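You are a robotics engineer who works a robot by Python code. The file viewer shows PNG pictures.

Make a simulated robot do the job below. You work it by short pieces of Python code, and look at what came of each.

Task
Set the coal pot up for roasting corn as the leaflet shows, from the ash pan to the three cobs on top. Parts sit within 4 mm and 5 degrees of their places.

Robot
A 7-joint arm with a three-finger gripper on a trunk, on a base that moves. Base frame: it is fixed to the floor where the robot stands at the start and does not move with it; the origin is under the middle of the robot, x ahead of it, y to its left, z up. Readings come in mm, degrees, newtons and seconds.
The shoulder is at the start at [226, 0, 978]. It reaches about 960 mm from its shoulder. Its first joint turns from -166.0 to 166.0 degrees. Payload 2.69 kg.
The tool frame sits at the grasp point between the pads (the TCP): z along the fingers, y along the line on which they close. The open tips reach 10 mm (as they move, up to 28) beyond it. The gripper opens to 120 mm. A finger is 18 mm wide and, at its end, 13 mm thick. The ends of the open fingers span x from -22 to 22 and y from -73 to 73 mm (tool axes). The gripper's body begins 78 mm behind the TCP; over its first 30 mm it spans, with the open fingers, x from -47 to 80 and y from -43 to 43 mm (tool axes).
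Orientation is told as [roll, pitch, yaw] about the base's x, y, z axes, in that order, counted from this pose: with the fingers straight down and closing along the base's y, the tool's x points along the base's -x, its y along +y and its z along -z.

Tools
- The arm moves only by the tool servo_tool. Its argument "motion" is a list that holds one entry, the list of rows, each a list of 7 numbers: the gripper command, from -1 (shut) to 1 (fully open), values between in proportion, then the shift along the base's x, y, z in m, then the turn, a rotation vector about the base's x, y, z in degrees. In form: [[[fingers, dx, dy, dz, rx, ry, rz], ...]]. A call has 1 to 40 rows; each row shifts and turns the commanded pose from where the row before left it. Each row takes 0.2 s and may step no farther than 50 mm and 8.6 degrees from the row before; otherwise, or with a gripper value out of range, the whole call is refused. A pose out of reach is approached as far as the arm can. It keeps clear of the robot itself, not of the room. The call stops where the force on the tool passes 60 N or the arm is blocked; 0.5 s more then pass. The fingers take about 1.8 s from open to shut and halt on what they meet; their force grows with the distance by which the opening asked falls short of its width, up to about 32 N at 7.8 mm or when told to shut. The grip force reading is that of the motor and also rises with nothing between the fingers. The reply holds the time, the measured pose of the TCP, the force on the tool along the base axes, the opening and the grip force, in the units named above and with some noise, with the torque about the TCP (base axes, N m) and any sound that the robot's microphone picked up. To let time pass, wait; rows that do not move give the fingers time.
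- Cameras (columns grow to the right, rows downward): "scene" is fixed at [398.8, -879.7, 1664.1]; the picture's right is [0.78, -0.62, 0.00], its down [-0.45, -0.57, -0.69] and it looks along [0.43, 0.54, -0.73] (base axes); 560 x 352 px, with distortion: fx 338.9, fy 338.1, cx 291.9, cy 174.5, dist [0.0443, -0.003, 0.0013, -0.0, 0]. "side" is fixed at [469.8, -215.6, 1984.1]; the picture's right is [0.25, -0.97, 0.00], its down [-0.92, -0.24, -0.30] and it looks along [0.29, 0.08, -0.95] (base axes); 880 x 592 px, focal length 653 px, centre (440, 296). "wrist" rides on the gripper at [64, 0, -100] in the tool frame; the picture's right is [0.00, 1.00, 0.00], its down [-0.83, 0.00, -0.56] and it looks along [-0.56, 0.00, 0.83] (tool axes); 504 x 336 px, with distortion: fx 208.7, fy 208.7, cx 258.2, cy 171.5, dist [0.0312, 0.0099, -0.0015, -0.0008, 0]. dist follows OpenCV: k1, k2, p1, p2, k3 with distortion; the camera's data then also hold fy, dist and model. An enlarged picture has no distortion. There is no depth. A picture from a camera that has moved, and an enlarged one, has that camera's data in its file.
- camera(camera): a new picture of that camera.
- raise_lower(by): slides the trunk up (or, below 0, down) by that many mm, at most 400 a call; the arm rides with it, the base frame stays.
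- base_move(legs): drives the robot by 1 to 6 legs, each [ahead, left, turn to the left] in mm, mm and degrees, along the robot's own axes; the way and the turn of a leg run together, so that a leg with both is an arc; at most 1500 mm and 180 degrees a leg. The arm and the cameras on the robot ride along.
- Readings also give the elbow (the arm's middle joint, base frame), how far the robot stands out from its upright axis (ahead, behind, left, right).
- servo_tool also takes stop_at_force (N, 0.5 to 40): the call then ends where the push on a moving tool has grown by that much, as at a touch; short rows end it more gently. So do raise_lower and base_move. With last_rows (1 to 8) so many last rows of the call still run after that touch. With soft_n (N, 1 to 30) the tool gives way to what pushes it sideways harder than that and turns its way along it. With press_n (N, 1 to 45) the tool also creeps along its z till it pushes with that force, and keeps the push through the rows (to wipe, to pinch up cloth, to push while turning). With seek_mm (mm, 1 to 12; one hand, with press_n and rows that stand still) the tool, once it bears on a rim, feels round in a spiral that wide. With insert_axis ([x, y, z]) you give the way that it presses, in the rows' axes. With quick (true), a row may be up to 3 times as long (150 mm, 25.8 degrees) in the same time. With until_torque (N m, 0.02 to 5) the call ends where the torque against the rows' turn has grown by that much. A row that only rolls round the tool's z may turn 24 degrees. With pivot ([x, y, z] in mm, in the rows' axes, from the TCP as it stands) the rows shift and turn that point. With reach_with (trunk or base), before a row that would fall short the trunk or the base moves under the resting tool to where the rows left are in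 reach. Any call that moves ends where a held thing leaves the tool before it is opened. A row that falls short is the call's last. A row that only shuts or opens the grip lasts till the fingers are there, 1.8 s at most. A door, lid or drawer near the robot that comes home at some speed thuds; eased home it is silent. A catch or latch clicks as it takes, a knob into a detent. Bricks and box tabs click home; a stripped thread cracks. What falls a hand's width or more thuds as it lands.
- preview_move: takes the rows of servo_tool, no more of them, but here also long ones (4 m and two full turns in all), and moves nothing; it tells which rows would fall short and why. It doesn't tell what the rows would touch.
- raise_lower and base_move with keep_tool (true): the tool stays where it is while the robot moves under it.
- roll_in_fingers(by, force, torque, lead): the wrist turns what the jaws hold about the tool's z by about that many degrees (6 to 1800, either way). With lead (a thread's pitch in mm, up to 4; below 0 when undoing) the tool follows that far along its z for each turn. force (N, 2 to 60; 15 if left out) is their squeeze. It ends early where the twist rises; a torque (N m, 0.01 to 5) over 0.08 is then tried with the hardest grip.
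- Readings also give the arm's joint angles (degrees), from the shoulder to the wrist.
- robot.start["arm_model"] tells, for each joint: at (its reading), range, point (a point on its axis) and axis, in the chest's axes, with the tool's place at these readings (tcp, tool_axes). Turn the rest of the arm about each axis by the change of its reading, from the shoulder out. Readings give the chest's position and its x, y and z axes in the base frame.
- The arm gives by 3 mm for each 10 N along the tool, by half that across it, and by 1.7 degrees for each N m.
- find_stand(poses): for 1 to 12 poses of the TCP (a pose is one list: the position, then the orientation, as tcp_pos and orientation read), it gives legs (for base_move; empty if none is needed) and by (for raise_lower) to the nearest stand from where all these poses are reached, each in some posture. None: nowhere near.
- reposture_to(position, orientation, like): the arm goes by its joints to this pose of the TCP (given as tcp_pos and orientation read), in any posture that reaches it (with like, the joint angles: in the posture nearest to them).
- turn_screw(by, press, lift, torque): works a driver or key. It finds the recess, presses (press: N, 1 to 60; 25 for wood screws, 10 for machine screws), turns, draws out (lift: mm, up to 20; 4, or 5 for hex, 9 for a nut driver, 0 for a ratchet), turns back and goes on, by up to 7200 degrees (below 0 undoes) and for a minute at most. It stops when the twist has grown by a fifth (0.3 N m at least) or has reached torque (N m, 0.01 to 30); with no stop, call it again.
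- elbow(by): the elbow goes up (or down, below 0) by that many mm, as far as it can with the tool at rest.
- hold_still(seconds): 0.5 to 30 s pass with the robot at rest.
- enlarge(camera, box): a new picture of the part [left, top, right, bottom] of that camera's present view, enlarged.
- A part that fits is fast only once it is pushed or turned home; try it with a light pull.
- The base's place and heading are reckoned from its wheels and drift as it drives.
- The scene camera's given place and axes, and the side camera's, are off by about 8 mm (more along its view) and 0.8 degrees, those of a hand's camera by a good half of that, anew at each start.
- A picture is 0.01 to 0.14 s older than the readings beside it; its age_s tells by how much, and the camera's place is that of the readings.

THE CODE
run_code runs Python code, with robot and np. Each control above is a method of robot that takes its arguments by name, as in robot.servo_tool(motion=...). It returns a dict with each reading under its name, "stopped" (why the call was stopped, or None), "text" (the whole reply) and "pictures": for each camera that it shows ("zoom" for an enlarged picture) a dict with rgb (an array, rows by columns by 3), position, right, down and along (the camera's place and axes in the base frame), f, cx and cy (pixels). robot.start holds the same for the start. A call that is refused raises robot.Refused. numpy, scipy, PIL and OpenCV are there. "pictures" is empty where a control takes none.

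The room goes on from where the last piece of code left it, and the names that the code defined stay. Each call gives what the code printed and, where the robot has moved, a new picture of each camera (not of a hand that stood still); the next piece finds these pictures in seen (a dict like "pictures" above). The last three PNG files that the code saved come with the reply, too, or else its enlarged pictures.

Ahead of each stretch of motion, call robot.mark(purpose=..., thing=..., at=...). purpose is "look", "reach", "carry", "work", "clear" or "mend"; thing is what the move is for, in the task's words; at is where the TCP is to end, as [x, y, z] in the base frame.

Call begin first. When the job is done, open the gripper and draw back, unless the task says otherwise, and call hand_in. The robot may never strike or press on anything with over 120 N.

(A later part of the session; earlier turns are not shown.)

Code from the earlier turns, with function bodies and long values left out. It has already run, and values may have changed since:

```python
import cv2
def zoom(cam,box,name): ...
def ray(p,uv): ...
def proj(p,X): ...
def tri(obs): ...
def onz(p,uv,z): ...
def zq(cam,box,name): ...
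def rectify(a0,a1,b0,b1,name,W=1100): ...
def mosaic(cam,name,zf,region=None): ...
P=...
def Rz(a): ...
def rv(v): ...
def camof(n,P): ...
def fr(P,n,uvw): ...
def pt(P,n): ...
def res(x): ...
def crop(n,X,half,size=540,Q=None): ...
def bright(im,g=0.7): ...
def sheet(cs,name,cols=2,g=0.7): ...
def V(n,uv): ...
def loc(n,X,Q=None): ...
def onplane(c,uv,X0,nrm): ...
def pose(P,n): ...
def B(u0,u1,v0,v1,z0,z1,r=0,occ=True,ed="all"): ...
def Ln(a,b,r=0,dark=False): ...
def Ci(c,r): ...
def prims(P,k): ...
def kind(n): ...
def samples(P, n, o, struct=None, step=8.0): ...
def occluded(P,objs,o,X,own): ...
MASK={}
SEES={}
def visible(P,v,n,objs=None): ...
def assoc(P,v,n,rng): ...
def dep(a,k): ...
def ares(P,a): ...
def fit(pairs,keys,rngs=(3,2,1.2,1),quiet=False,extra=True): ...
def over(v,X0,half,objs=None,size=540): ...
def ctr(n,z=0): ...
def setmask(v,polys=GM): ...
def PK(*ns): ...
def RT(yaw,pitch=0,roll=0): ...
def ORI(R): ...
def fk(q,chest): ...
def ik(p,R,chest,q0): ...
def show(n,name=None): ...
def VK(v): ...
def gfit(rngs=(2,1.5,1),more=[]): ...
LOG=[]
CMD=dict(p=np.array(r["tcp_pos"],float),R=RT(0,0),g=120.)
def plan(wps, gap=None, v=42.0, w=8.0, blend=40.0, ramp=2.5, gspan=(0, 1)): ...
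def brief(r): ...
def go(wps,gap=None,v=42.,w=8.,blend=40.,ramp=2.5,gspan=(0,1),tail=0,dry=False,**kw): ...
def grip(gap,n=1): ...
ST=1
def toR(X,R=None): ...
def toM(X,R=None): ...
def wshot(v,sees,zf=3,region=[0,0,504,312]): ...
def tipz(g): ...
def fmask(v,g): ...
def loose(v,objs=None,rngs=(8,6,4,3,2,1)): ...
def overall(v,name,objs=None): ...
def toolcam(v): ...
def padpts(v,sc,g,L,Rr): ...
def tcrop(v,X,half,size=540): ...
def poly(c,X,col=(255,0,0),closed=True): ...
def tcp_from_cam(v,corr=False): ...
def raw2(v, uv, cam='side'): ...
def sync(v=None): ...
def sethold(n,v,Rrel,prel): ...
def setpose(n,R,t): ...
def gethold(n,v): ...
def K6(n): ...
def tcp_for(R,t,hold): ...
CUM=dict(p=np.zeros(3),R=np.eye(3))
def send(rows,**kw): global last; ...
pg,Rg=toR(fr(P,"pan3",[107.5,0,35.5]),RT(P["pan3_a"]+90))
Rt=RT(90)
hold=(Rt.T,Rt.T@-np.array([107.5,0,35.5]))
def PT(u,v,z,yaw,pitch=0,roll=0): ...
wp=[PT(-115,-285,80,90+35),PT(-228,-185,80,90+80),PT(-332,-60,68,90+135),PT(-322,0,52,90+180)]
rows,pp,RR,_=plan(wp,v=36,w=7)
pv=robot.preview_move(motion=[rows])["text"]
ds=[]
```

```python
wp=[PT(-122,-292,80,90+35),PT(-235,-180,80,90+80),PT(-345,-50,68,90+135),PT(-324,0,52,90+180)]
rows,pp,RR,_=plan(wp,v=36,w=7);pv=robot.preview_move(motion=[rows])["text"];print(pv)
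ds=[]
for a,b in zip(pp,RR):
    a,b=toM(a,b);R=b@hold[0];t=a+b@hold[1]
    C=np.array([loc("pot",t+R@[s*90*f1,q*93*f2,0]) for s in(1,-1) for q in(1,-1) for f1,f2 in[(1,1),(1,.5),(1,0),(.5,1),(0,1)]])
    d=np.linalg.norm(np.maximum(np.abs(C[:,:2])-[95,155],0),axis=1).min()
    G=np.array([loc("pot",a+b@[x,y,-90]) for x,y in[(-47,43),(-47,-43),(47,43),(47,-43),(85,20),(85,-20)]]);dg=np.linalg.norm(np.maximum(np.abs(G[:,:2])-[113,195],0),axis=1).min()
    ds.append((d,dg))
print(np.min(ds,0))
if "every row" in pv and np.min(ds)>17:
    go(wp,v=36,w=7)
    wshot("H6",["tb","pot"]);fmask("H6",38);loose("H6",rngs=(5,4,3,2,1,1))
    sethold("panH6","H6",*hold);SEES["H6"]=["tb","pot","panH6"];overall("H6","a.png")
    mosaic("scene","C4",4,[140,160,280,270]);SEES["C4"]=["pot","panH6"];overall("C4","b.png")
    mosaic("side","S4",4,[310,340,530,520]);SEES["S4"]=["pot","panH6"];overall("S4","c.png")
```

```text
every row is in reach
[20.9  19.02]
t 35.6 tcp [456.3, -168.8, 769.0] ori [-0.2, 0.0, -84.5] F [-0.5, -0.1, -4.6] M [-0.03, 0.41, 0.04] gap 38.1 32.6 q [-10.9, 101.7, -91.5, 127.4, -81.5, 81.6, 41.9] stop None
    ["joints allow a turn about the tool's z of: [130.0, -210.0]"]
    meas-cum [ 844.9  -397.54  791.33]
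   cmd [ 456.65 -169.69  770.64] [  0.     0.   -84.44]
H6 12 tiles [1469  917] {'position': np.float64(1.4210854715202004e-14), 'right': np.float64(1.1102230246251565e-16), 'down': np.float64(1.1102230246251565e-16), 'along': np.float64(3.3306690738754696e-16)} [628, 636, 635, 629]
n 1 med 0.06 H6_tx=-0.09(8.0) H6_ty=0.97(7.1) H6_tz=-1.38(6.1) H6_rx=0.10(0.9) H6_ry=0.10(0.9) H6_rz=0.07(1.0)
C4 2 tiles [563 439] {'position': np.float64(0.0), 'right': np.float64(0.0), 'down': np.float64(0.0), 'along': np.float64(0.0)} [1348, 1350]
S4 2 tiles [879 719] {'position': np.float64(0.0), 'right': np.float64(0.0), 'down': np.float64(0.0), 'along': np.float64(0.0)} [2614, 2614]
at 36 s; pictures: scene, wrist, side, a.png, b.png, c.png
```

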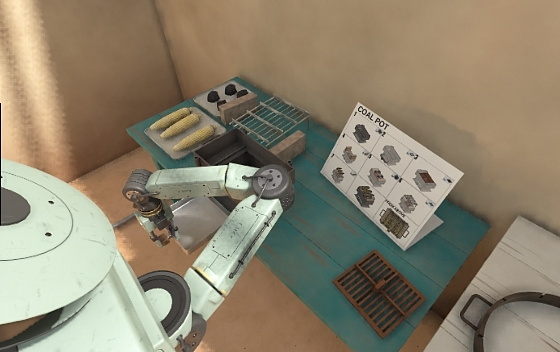

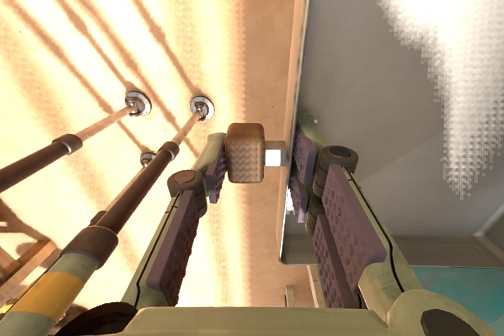

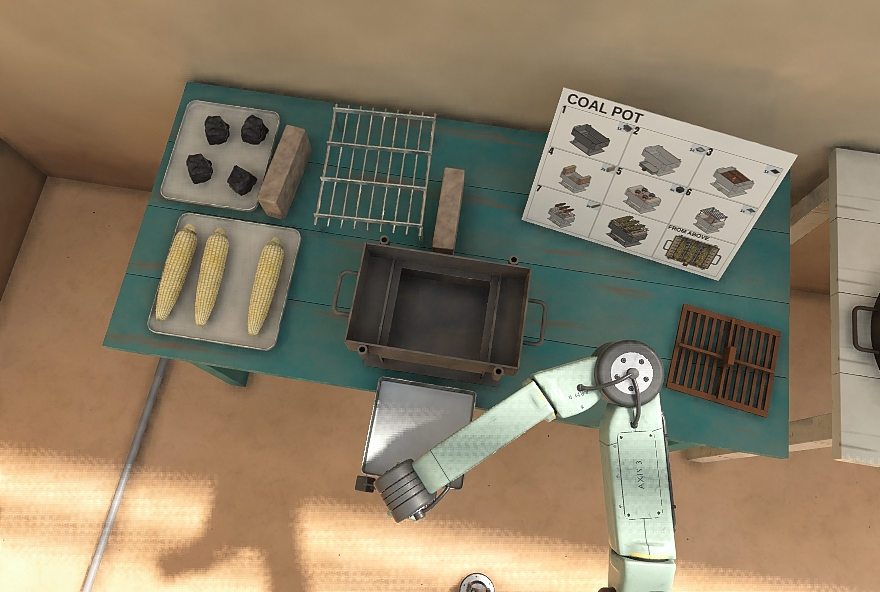

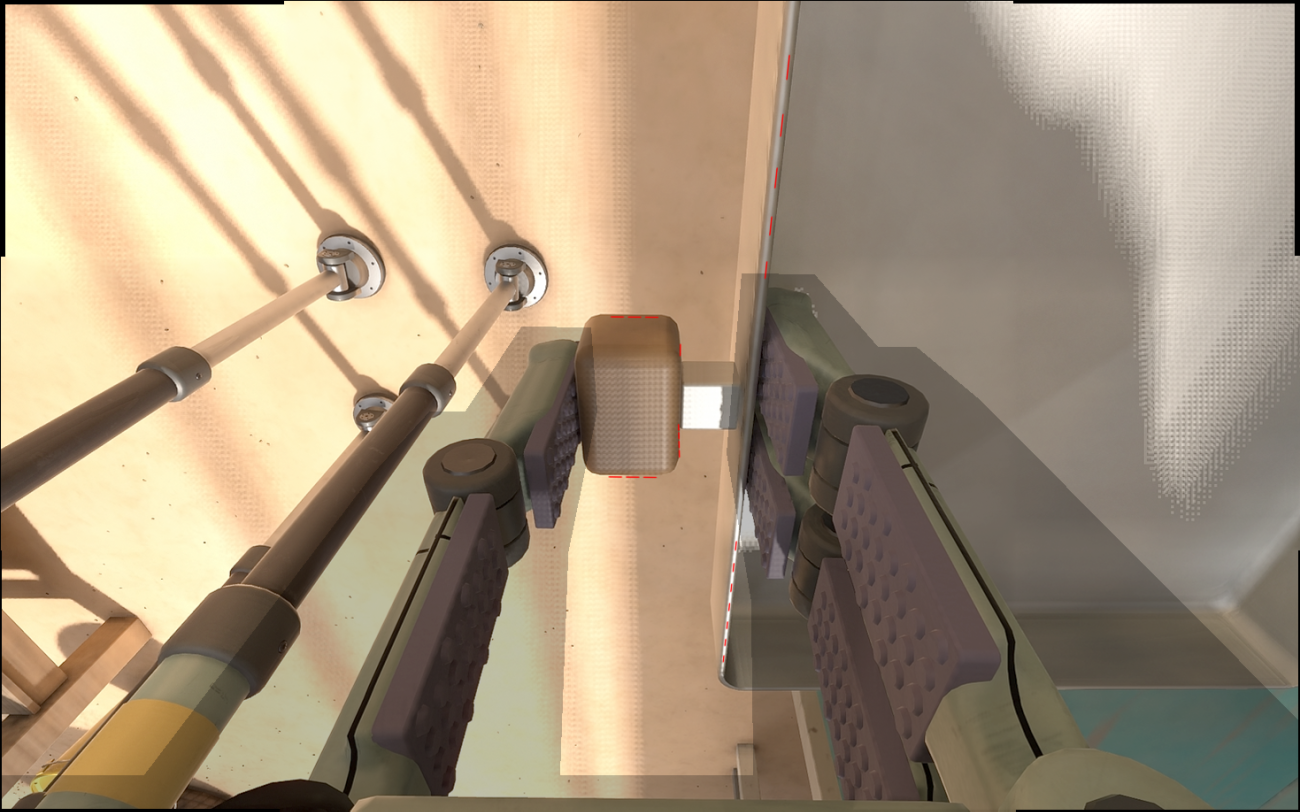

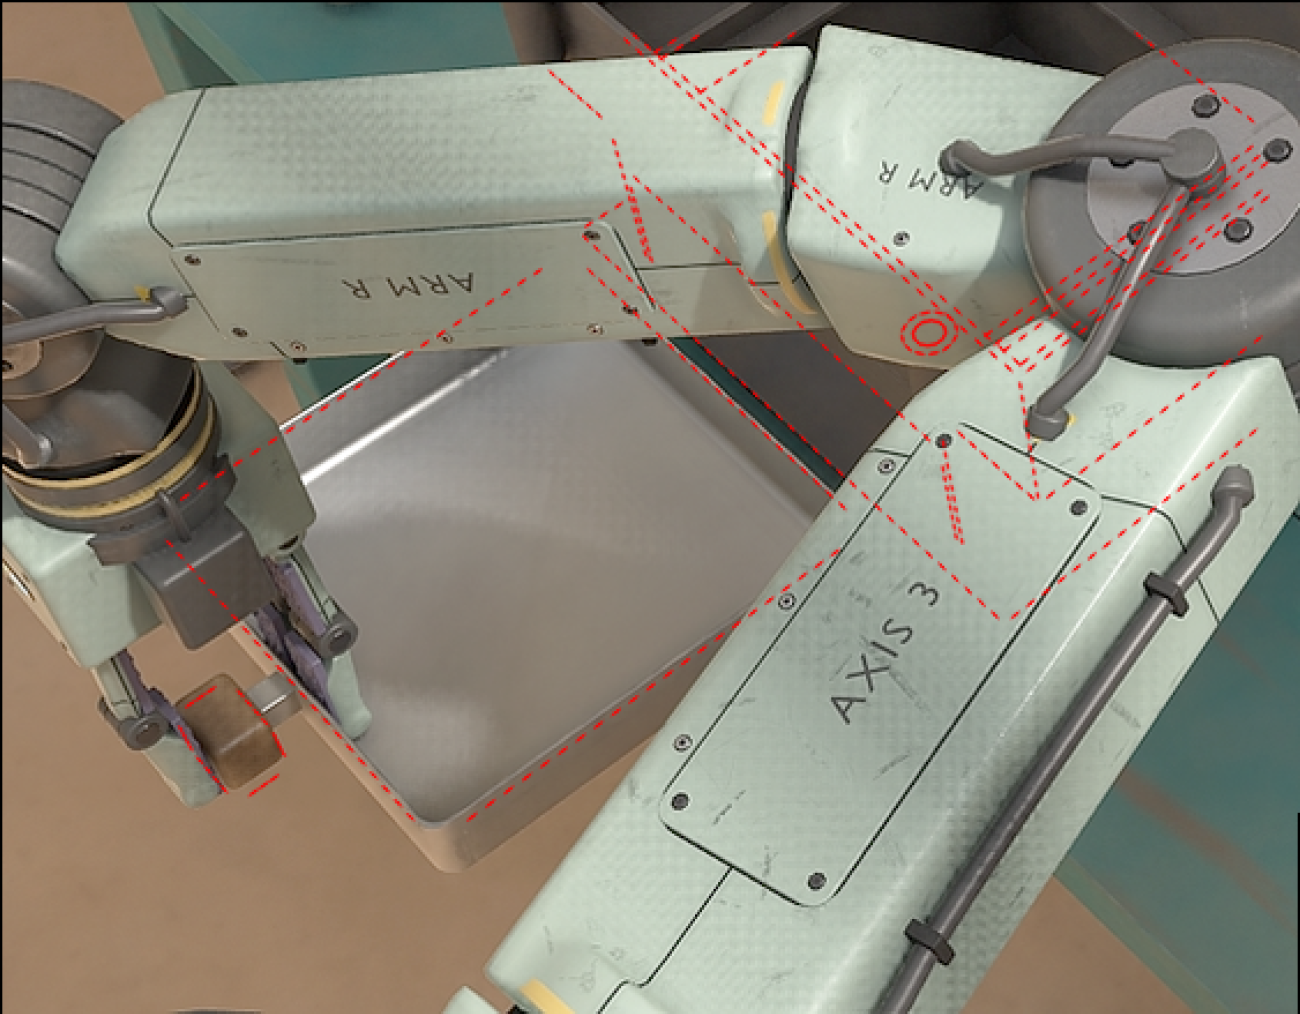

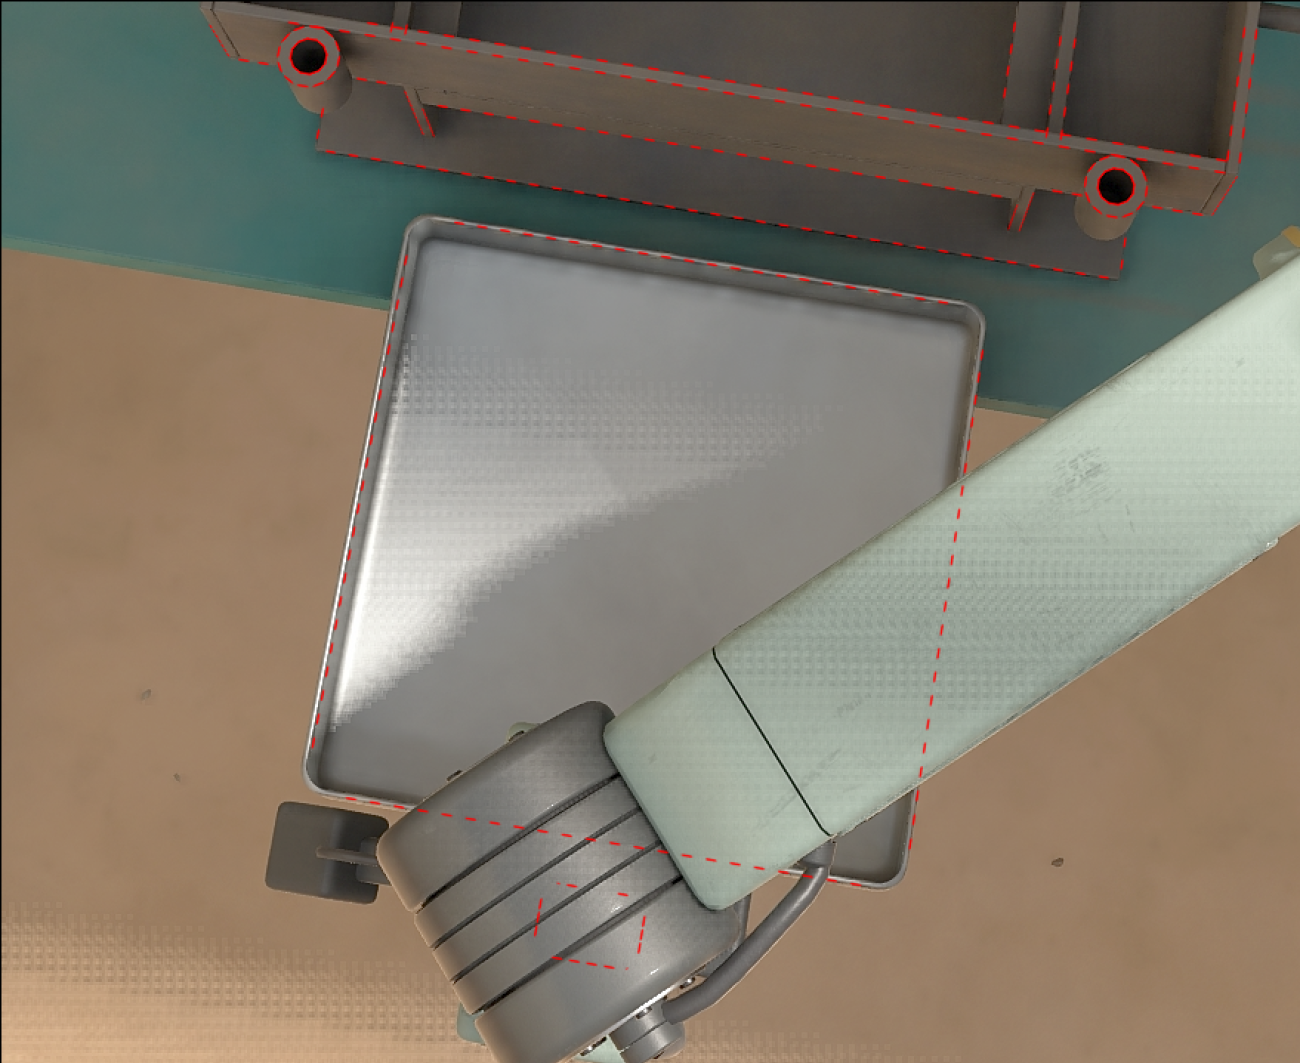

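```python
def armmask(v,rd=None):
    rd=rd or last;c=camof(v,P);m=np.zeros(c["rgb"].shape[:2],np.uint8)
    x,R,pts=fk(np.array(rd["joint angles"]),np.zeros(3));A=np.array(rd["chest axes"]).T
    pts=pts@A.T+rd["chest position"];pts=np.array([toM(p) for p in pts]);o=rd["orientation"];x,R=toM(rd["tcp_pos"],RT(o[2],o[1],o[0]))
    def ball(X,r):
        d=(X-c["position"])@c["along"];q=proj(c,X)[0];cv2.circle(m,(int(q[0]),int(q[1])),int(r*c["f"]/d),1,-1)
    for a,b,r in((pts[1],pts[3],55),(pts[3],pts[4],58),(pts[4],pts[5],42),(pts[5],x+R@[0,0,-150],48)):
        for s in np.linspace(0,1,15): ball(a+(b-a)*s,r)
    ball(pts[5],55);ball(x+R@[76,0,-115],26)
    g=rd["finger_gap"]
    for bx in([(-48,48),(-44,44),(-140,-76)],[(-24,24),(g/2-1,g/2+22),(-80,29)],[(-11,11),(-g/2-22,-g/2+1),(-80,29)]):
        q=proj(c,np.array([x+R@[i,j,k] for i in bx[0] for j in bx[1] for k in bx[2]]));cv2.fillConvexPoly(m,cv2.convexHull(q.astype(np.int32)),1)
    MASK[v]=m>0
armmask("S4");armmask("C4")
for k in VK("H6"): P[k]=0.
sethold("panH6","H6",*hold)
def rel(n,ref="pot"):
    R,t=pose(P,n);Q=Rz(-P[ref+"_a"])@R;print(n,"in",ref,loc(ref,t),"yaw",round((P[n+"_a"]-P[ref+"_a"]+180)%360-180,2),"up-vector deg",np.degrees(Q[:2,2]))
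rel("panH6")
fit([(v,"panH6") for v in("S4","C4","H6")],K6("panH6")+VK("H6"),rngs=(3,2,1,1));rel("panH6")
fit([(v,"panH6") for v in("S4","C4")],K6("panH6"),rngs=(2,1,1));rel("panH6")
R,t=pose(P,"panH6");print([loc("pot",t+R@[a*90.5,b*93.4,0]) for a in(-1,1) for b in(-1,1)])
sheet([over("S4",ctr("panH6",20),135),over("C4",ctr("panH6",20),135)],"a.png",g=1)
```

```text
panH6 in pot [-217.2   -0.7   12.7] yaw 179.93 up-vector deg [ 0.01 -0.08]
n 115 med 0.24 panH6_x=565.73(0.3) panH6_y=-155.26(0.3) panH6_a=-174.53(0.2) panH6_dz=13.66(1.0) panH6_p=0.41(0.5) panH6_q=-0.49(0.7) H6_tx=0.38(0.4) H6_ty=0.13(0.6) H6_tz=0.08(0.7) H6_rx=0.00(0.1) H6_ry=-0.01(0.1) H6_rz=0.00(0.1)
panH6 in pot [-217.5    1.4   13.7] yaw 179.97 up-vector deg [0.49 0.4 ]
n 90 med 0.07 panH6_x=565.58(0.3) panH6_y=-155.14(0.4) panH6_a=-174.47(0.2) panH6_dz=13.07(1.1) panH6_p=0.17(0.6) panH6_q=-1.64(0.8)
panH6 in pot [-217.6    1.5   13.1] yaw -179.97 up-vector deg [1.64 0.18]
[array([-127.2,   95. ,   10.2]), array([-127.1,  -91.8,   10.8]), array([-308.1,   94.9,   15.4]), array([-308. ,  -91.9,   15.9])]
at 36 s; pictures: a.png
```

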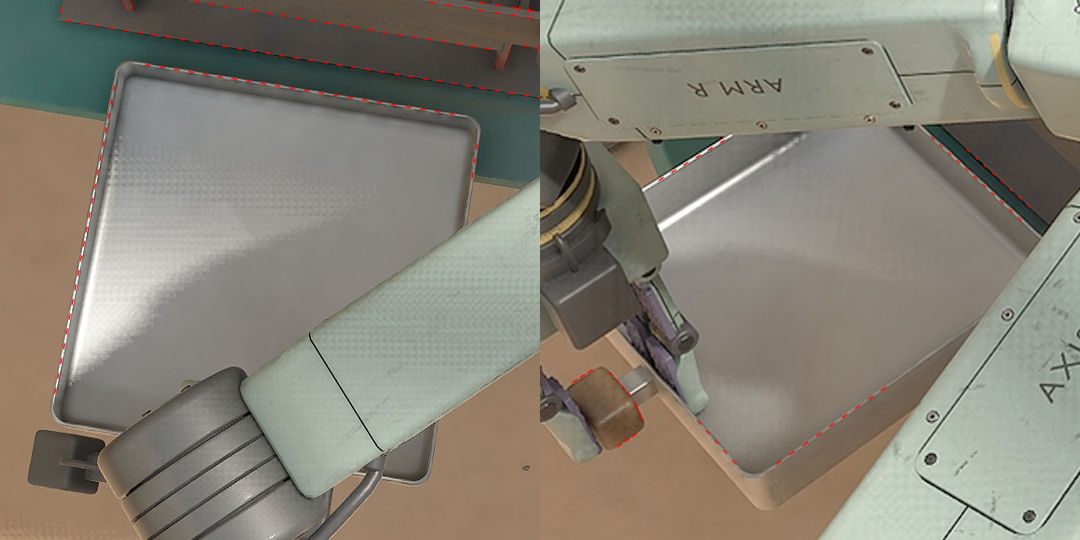

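```python
def dP(u,v,z): return Rz(P["pot_a"]-P["st%d_a"%ST])@np.array([u,v,z],float)
p0=CMD["p"].copy()
go([(p0+dP(15,-1.4,0),None),(p0+dP(55,-1.4,0),None)],v=6,blend=5,ramp=1,stop_at_force=6)
mosaic("side","S5",4,[310,330,530,478]);SEES["S5"]=["pot","panH7"];armmask("S5")
R,t=pose(P,"panH6");setpose("panH7",R,t+dP(55,-1.4,0));fit([("S5","panH7")],PK("panH7"),rngs=(3,2,1,1));rel("panH7");overall("S5","a.png")
```

```text
t 38.3 tcp [510.3, -165.3, 768.9] ori [-0.2, 0.1, -84.6] F [0.7, 0.2, -3.7] M [-0.06, 0.37, 0.02] gap 38.1 31.8 q [-5.7, 100.2, -91.4, 123.4, -82.1, 83.0, 32.9] stop None
    ["joints allow a turn about the tool's z of: [140.0, -200.0]"]
    meas-cum [ 844.03 -397.97  791.23]
   cmd [ 511.52 -165.76  770.64] [  0.     0.   -84.44]
S5 1 tiles [879 591] {'position': np.float64(0.0), 'right': np.float64(0.0), 'down': np.float64(0.0), 'along': np.float64(0.0)} [2614]
n 23 med 0.27 panH7_x=630.98(29.6) panH7_y=-149.75(2.8) panH7_a=-174.41(0.4)
panH7 in pot [-152.     0.6   13.1] yaw -179.91 up-vector deg [1.64 0.18]
at 38 s; pictures: scene, wrist, side, a.png
```

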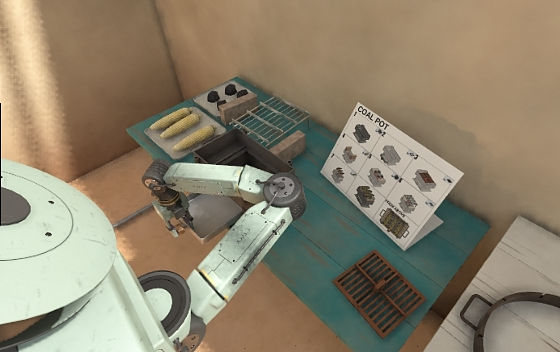

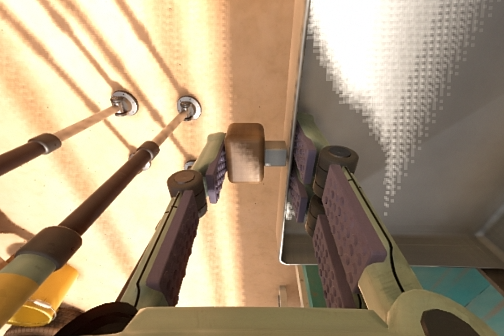

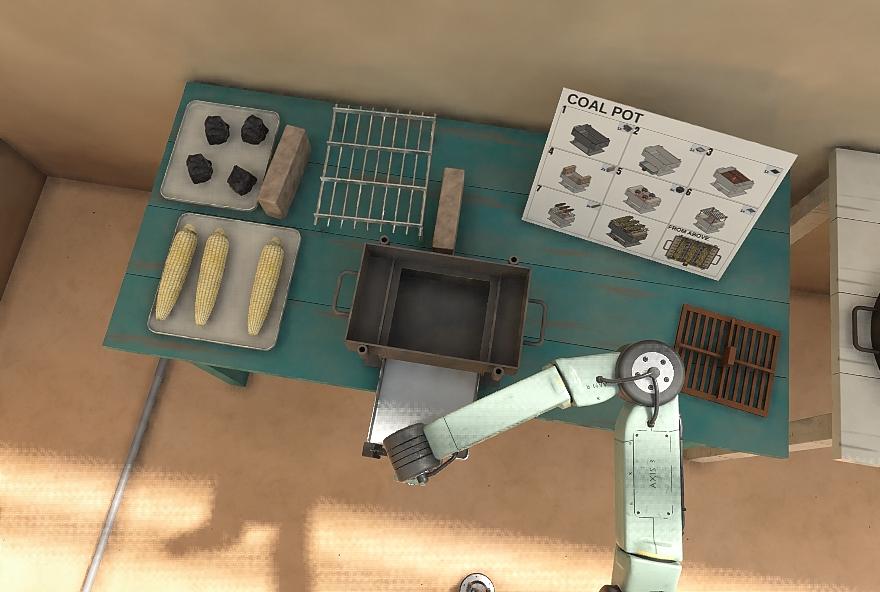

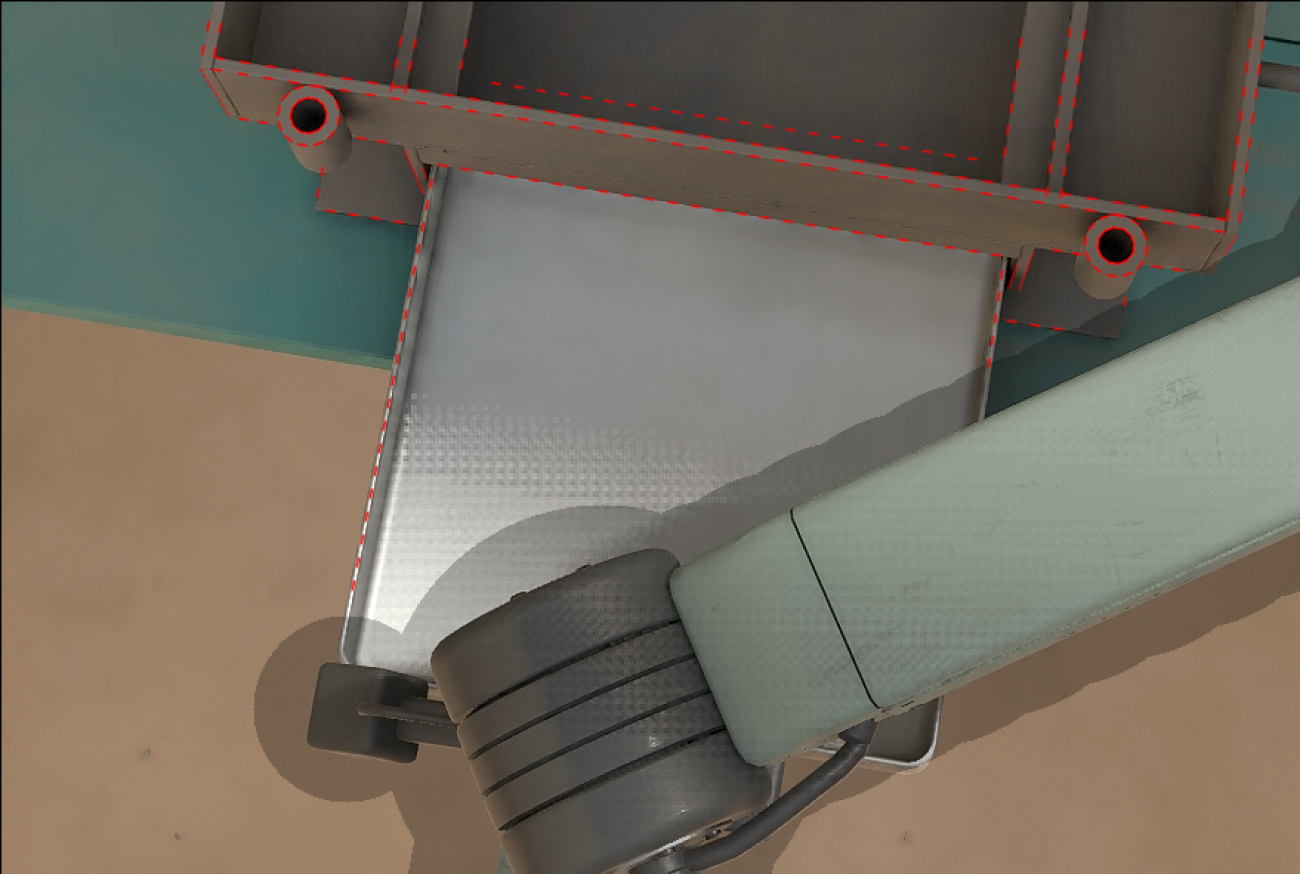

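```python
p0=CMD["p"].copy()
go([(p0+dP(105,-.4,-4),None),(p0+dP(118,-.4,-9),None)],v=14,blend=8)
if not last["stopped"] and abs(last["wrist_force"][0])<8:
    grip(52)
    robot.mark(purpose="work",thing="ash pan",at=PT(-164,0,42,270)[0].tolist())
    p0=CMD["p"].copy()
    go([(p0+dP(0,0,42),None),(p0+dP(-68,0,42),None),(p0+dP(-68,0,2),None)],v=20,blend=9)
    mosaic("side","S6",4,[330,250,550,420]);SEES["S6"]=["pot","pan4"];armmask("S6")
    setpose("pan4",Rz(P["pot_a"]+180),fr(P,"pot",[-45,0,3.8]));fit([("S6","pan4")],PK("pan4"),rngs=(3,2,1,1));rel("pan4");overall("S6","a.png")
    print(loc("pot",toM(last["tcp_pos"])))
```

```text
t 40.8 tcp [629.5, -154.7, 758.9] ori [0.4, 0.1, -84.5] F [-0.5, 0.1, -3.8] M [-0.03, 0.41, -0.01] gap 38.1 31.6 q [0.2, 98.8, -93.6, 110.5, -83.4, 83.5, 13.9] stop None
    ["joints allow a turn about the tool's z of: [160.0, -180.0]"]
    meas-cum [ 845.74 -398.41  790.23]
   cmd [ 629.01 -154.73  761.64] [  0.     0.   -84.44]
t 41.6 tcp [629.1, -154.3, 759.9] ori [0.1, 0.2, -84.4] F [-0.2, -1.0, 0.8] M [0.0, -0.02, 0.0] gap 51.7 0.1 q [0.3, 98.7, -93.5, 110.2, -83.1, 83.6, 13.6] stop None
    ['mean force: [0.18, 0.12, -1.17]', "joints allow a turn about the tool's z of: [160.0, -180.0]"]
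    meas-cum [ 845.34 -398.01  791.23]
t 43.9 tcp [561.4, -160.1, 761.8] ori [0.1, 0.2, -84.4] F [1.2, 0.4, 0.7] M [-0.01, 0.0, 0.0] gap 51.7 0.1 q [-2.5, 100.3, -93.2, 118.4, -82.5, 82.2, 24.5] stop None
    ["joints allow a turn about the tool's z of: [150.0, -190.0]"]
    meas-cum [ 845.32 -397.22  791.13]
   cmd [ 561.33 -161.31  763.64] [  0.     0.   -84.44]
S6 2 tiles [879 679] {'position': np.float64(0.0), 'right': np.float64(0.0), 'down': np.float64(0.0), 'along': np.float64(0.0)} [2614, 2614]
n 32 med 0.01 pan4_x=737.55(0.3) pan4_y=-139.47(0.7) pan4_a=-174.42(0.3)
pan4 in pot [-44.9   0.6   3.8] yaw -179.92 up-vector deg [0. 0.]
[-218.8   -0.6   43.2]
at 44 s; pictures: scene, wrist, side, a.png
```

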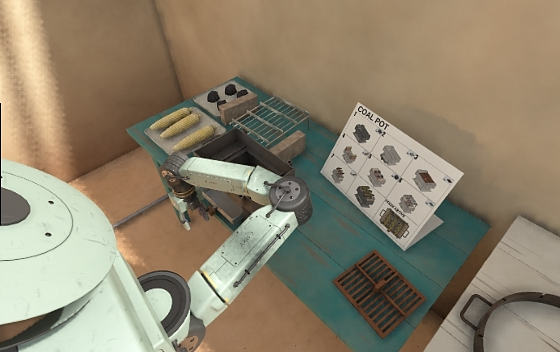

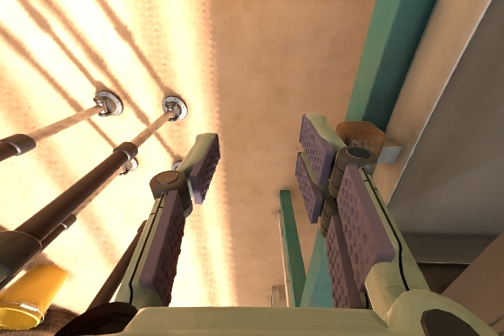

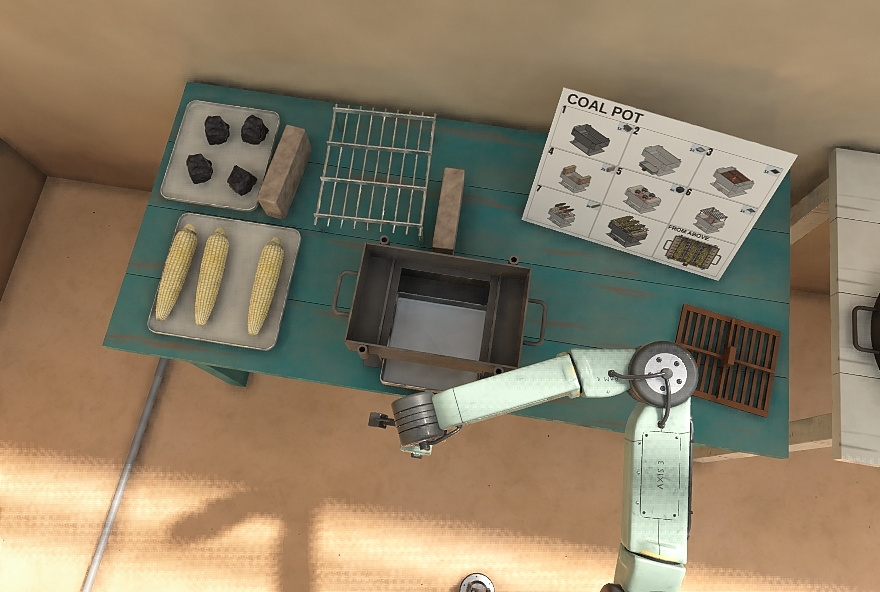

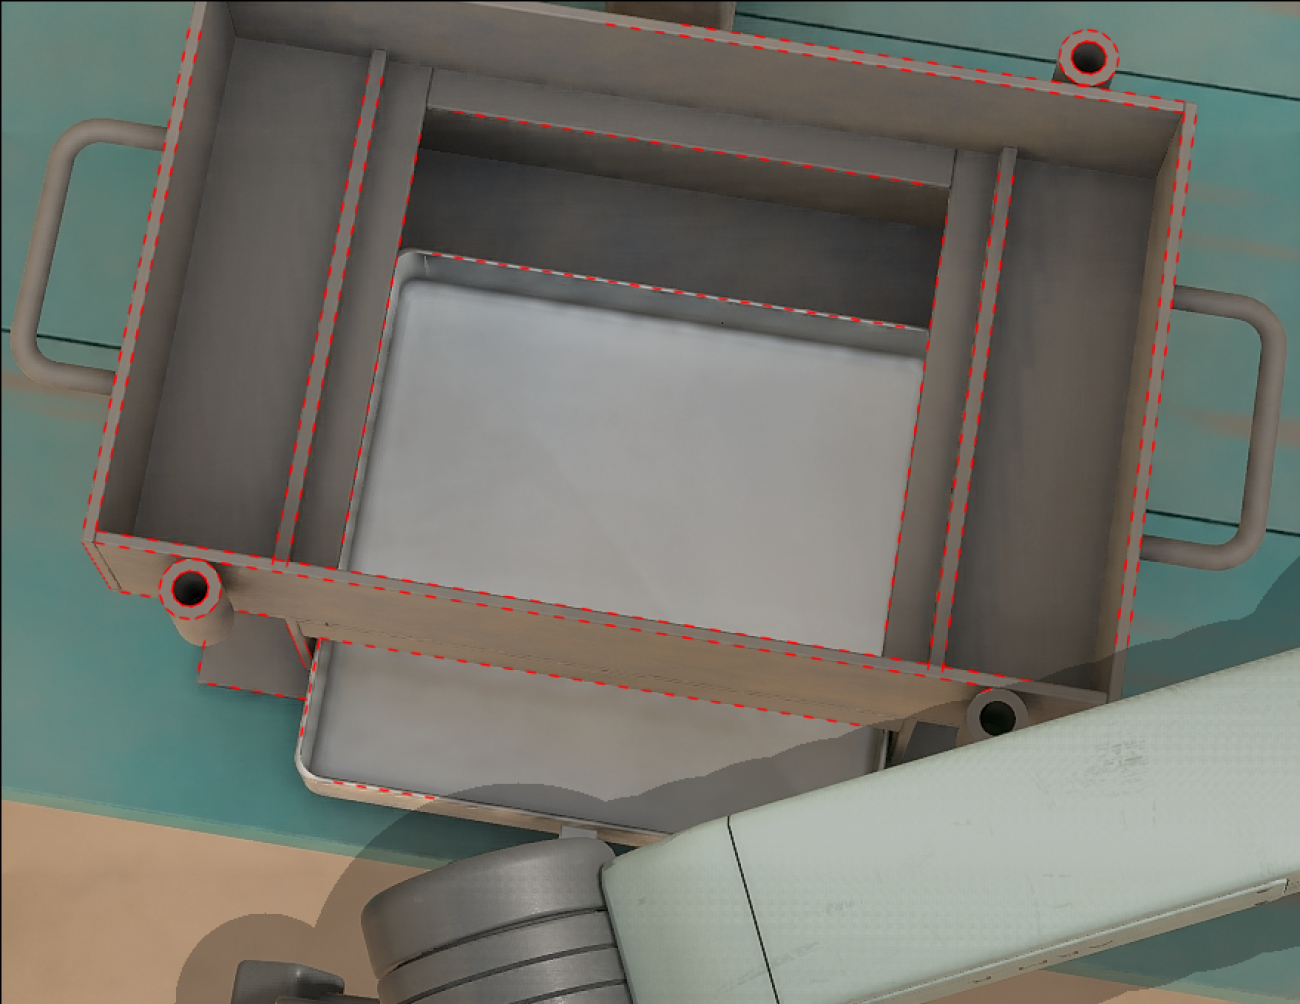

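```python
g=CMD["g"]/60-1
steps=[3]+[5]*8+[4,3,2,2,1.5,1.5]
send([[g]+(dP(s,0,0)/1000).tolist()+[0,0,0] for s in steps]+[[g,0,0,0,0,0,0]]*2,stop_at_force=7);sync()
print(loc("pot",toM(last["tcp_pos"])))
mosaic("side","S7",4,[330,250,550,398]);SEES["S7"]=["pot","pan5"];armmask("S7")
setpose("pan5",Rz(P["pot_a"]+180),fr(P,"pot",[-1,0.5,3.8]));fit([("S7","pan5")],PK("pan5"),rngs=(3,2,1,1));rel("pan5");overall("S7","a.png")
wshot("H7",["tb","pot","pan5"],zf=2);fmask("H7",52);overall("H7","b.png")
```

```text
t 47.7 tcp [615.6, -156.5, 762.2] ori [0.1, 0.2, -84.4] F [-3.0, 0.3, 0.9] M [-0.01, 0.0, -0.01] gap 51.2 0.0 q [-0.1, 99.8, -93.7, 112.0, -82.3, 82.8, 15.7] stop stopped in row 16: the force on the tool changed by as much as was asked; the commanded pose now lies on the row's line, as far along as the tool got
    ["joints allow a turn about the tool's z of: [160.0, -180.0]", "stopped in row 16: the force on the tool changed by as much as was asked; the commanded pose now lies on the row's line, as far along as the tool got"]
    meas-cum [ 842.79 -399.14  791.53]
[-164.5   -2.3   43.6]
S7 1 tiles [879 591] {'position': np.float64(0.0), 'right': np.float64(0.0), 'down': np.float64(0.0), 'along': np.float64(0.0)} [2614]
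n 22 med 0.03 pan5_x=781.82(3.0) pan5_y=-135.33(29.9) pan5_a=-174.37(0.4)
pan5 in pot [-0.5  0.5  3.8] yaw -179.87 up-vector deg [0. 0.]
H7 6 tiles [981 611] {'position': np.float64(1.1368683772161603e-13), 'right': np.float64(0.0), 'down': np.float64(1.1102230246251565e-16), 'along': np.float64(0.0)} [422, 423, 422, 416]
at 48 s; pictures: scene, wrist, side, a.png, b.png
```

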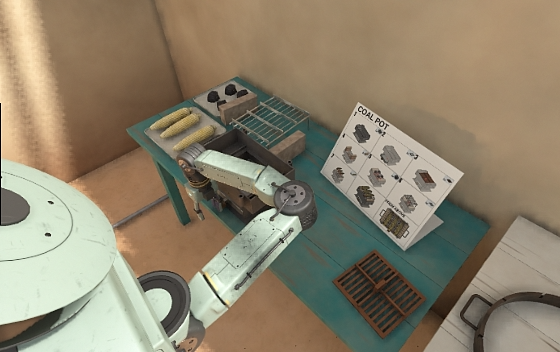

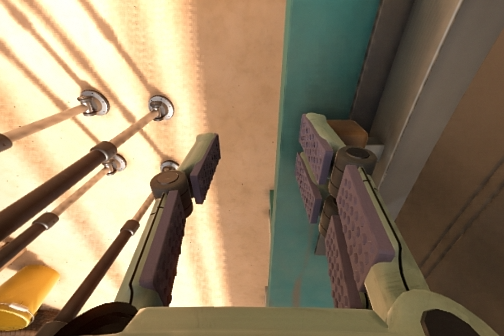

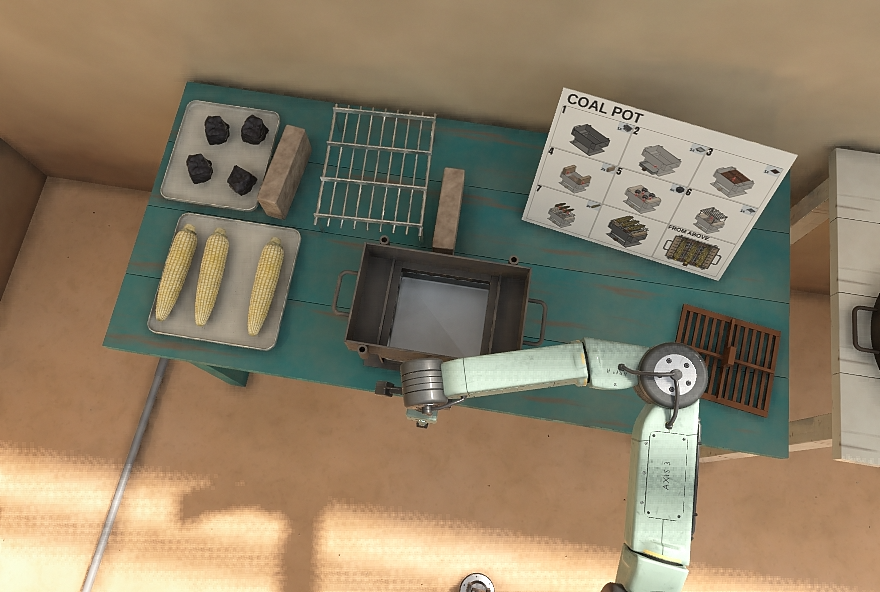

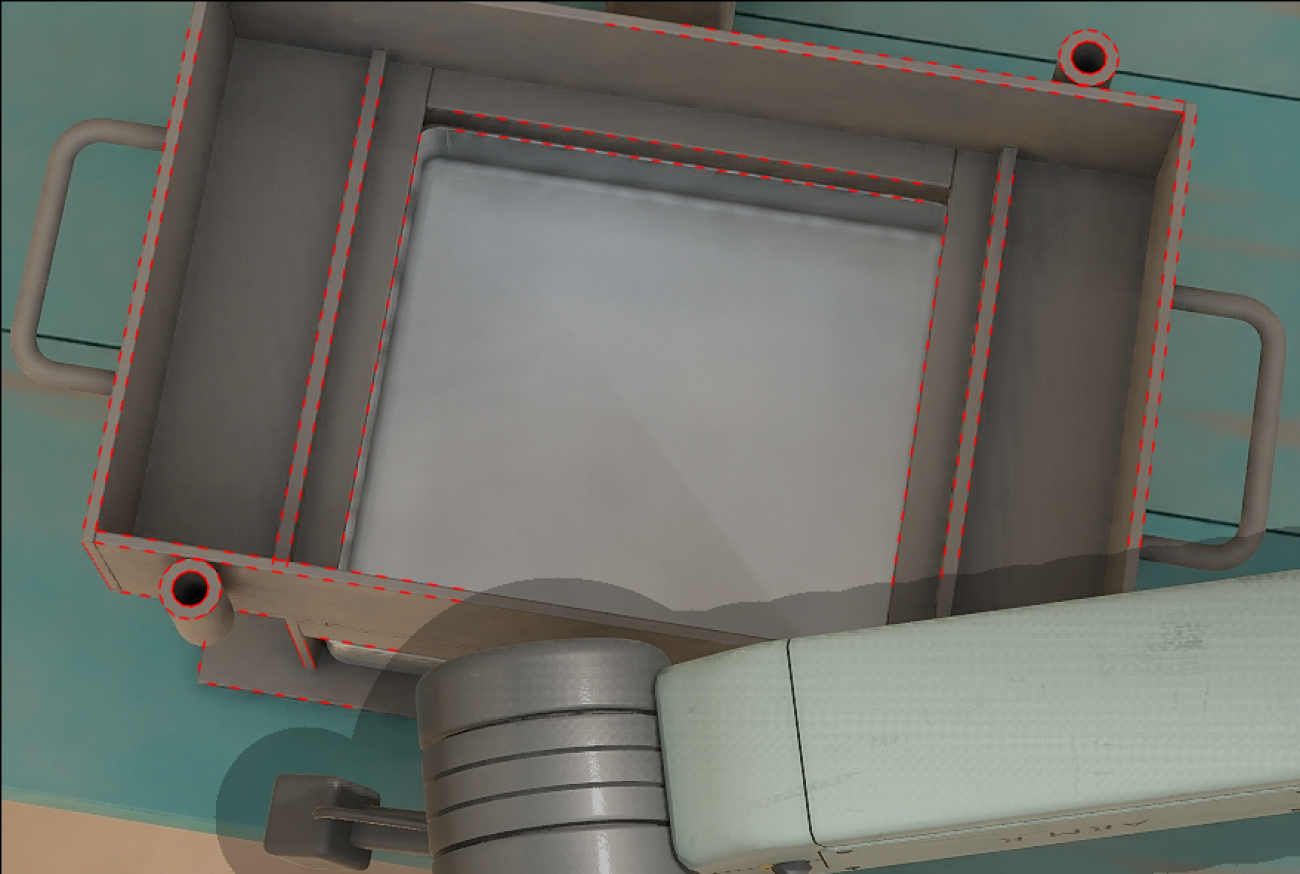

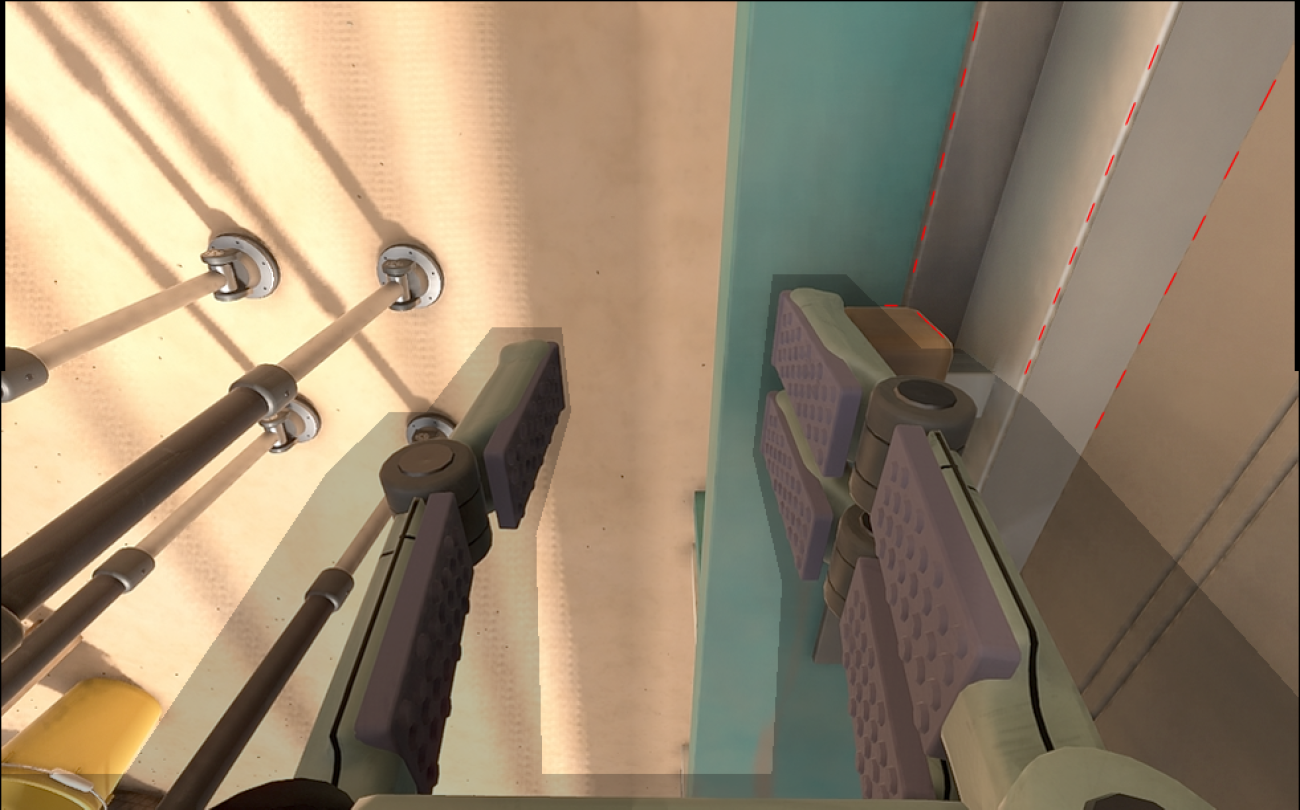

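```python
pg,Rg=toR(fr(P,"gr",[0,0,48.]),RT(P["gr_a"]-180))
robot.mark(purpose="reach",thing="grate",at=pg.tolist())
go([(CMD["p"]+dP(-25,-5,15),None),([600,-290,850],RT(-105)),([700,-480,880],RT(-140)),(pg+[0,0,55],Rg)],gap=40,blend=25)
wshot("G1",["tb","gr"]);fmask("G1",40);loose("G1",rngs=(5,4,3,2,1,1));overall("G1","a.png")
a,b=tcp_from_cam("G1",True);print("tcp in gr",loc("gr",a),ORI(b))
```

```text
t 52.1 tcp [856.4, -695.6, 823.1] ori [-0.1, 0.1, 177.6] F [-0.1, -0.6, 0.1] M [0.0, 0.02, -0.03] gap 39.8 0.0 q [66.9, 99.9, -87.1, 97.3, -79.8, 91.4, 33.0] stop None
    ["joints allow a turn about the tool's z of: [140.0, -200.0]"]
    meas-cum [ 843.91 -396.8   792.99]
   cmd [ 855.28 -697.94  821.64] [  0.     0.   177.54]
G1 12 tiles [1469  917] {'position': np.float64(2.2737367544323206e-13), 'right': np.float64(2.220446049250313e-16), 'down': np.float64(3.3306690738754696e-16), 'along': np.float64(3.3306690738754696e-16)} [628, 636, 635, 629]
n 142 med 0.29 G1_tx=0.56(0.8) G1_ty=0.14(0.7) G1_tz=1.14(0.4) G1_rx=0.06(0.2) G1_ry=0.12(0.2) G1_rz=-0.04(0.1)
tcp in gr [  0.8   3.2 104.4] [ -0.06   0.   177.69]
at 52 s; pictures: scene, wrist, side, a.png
```

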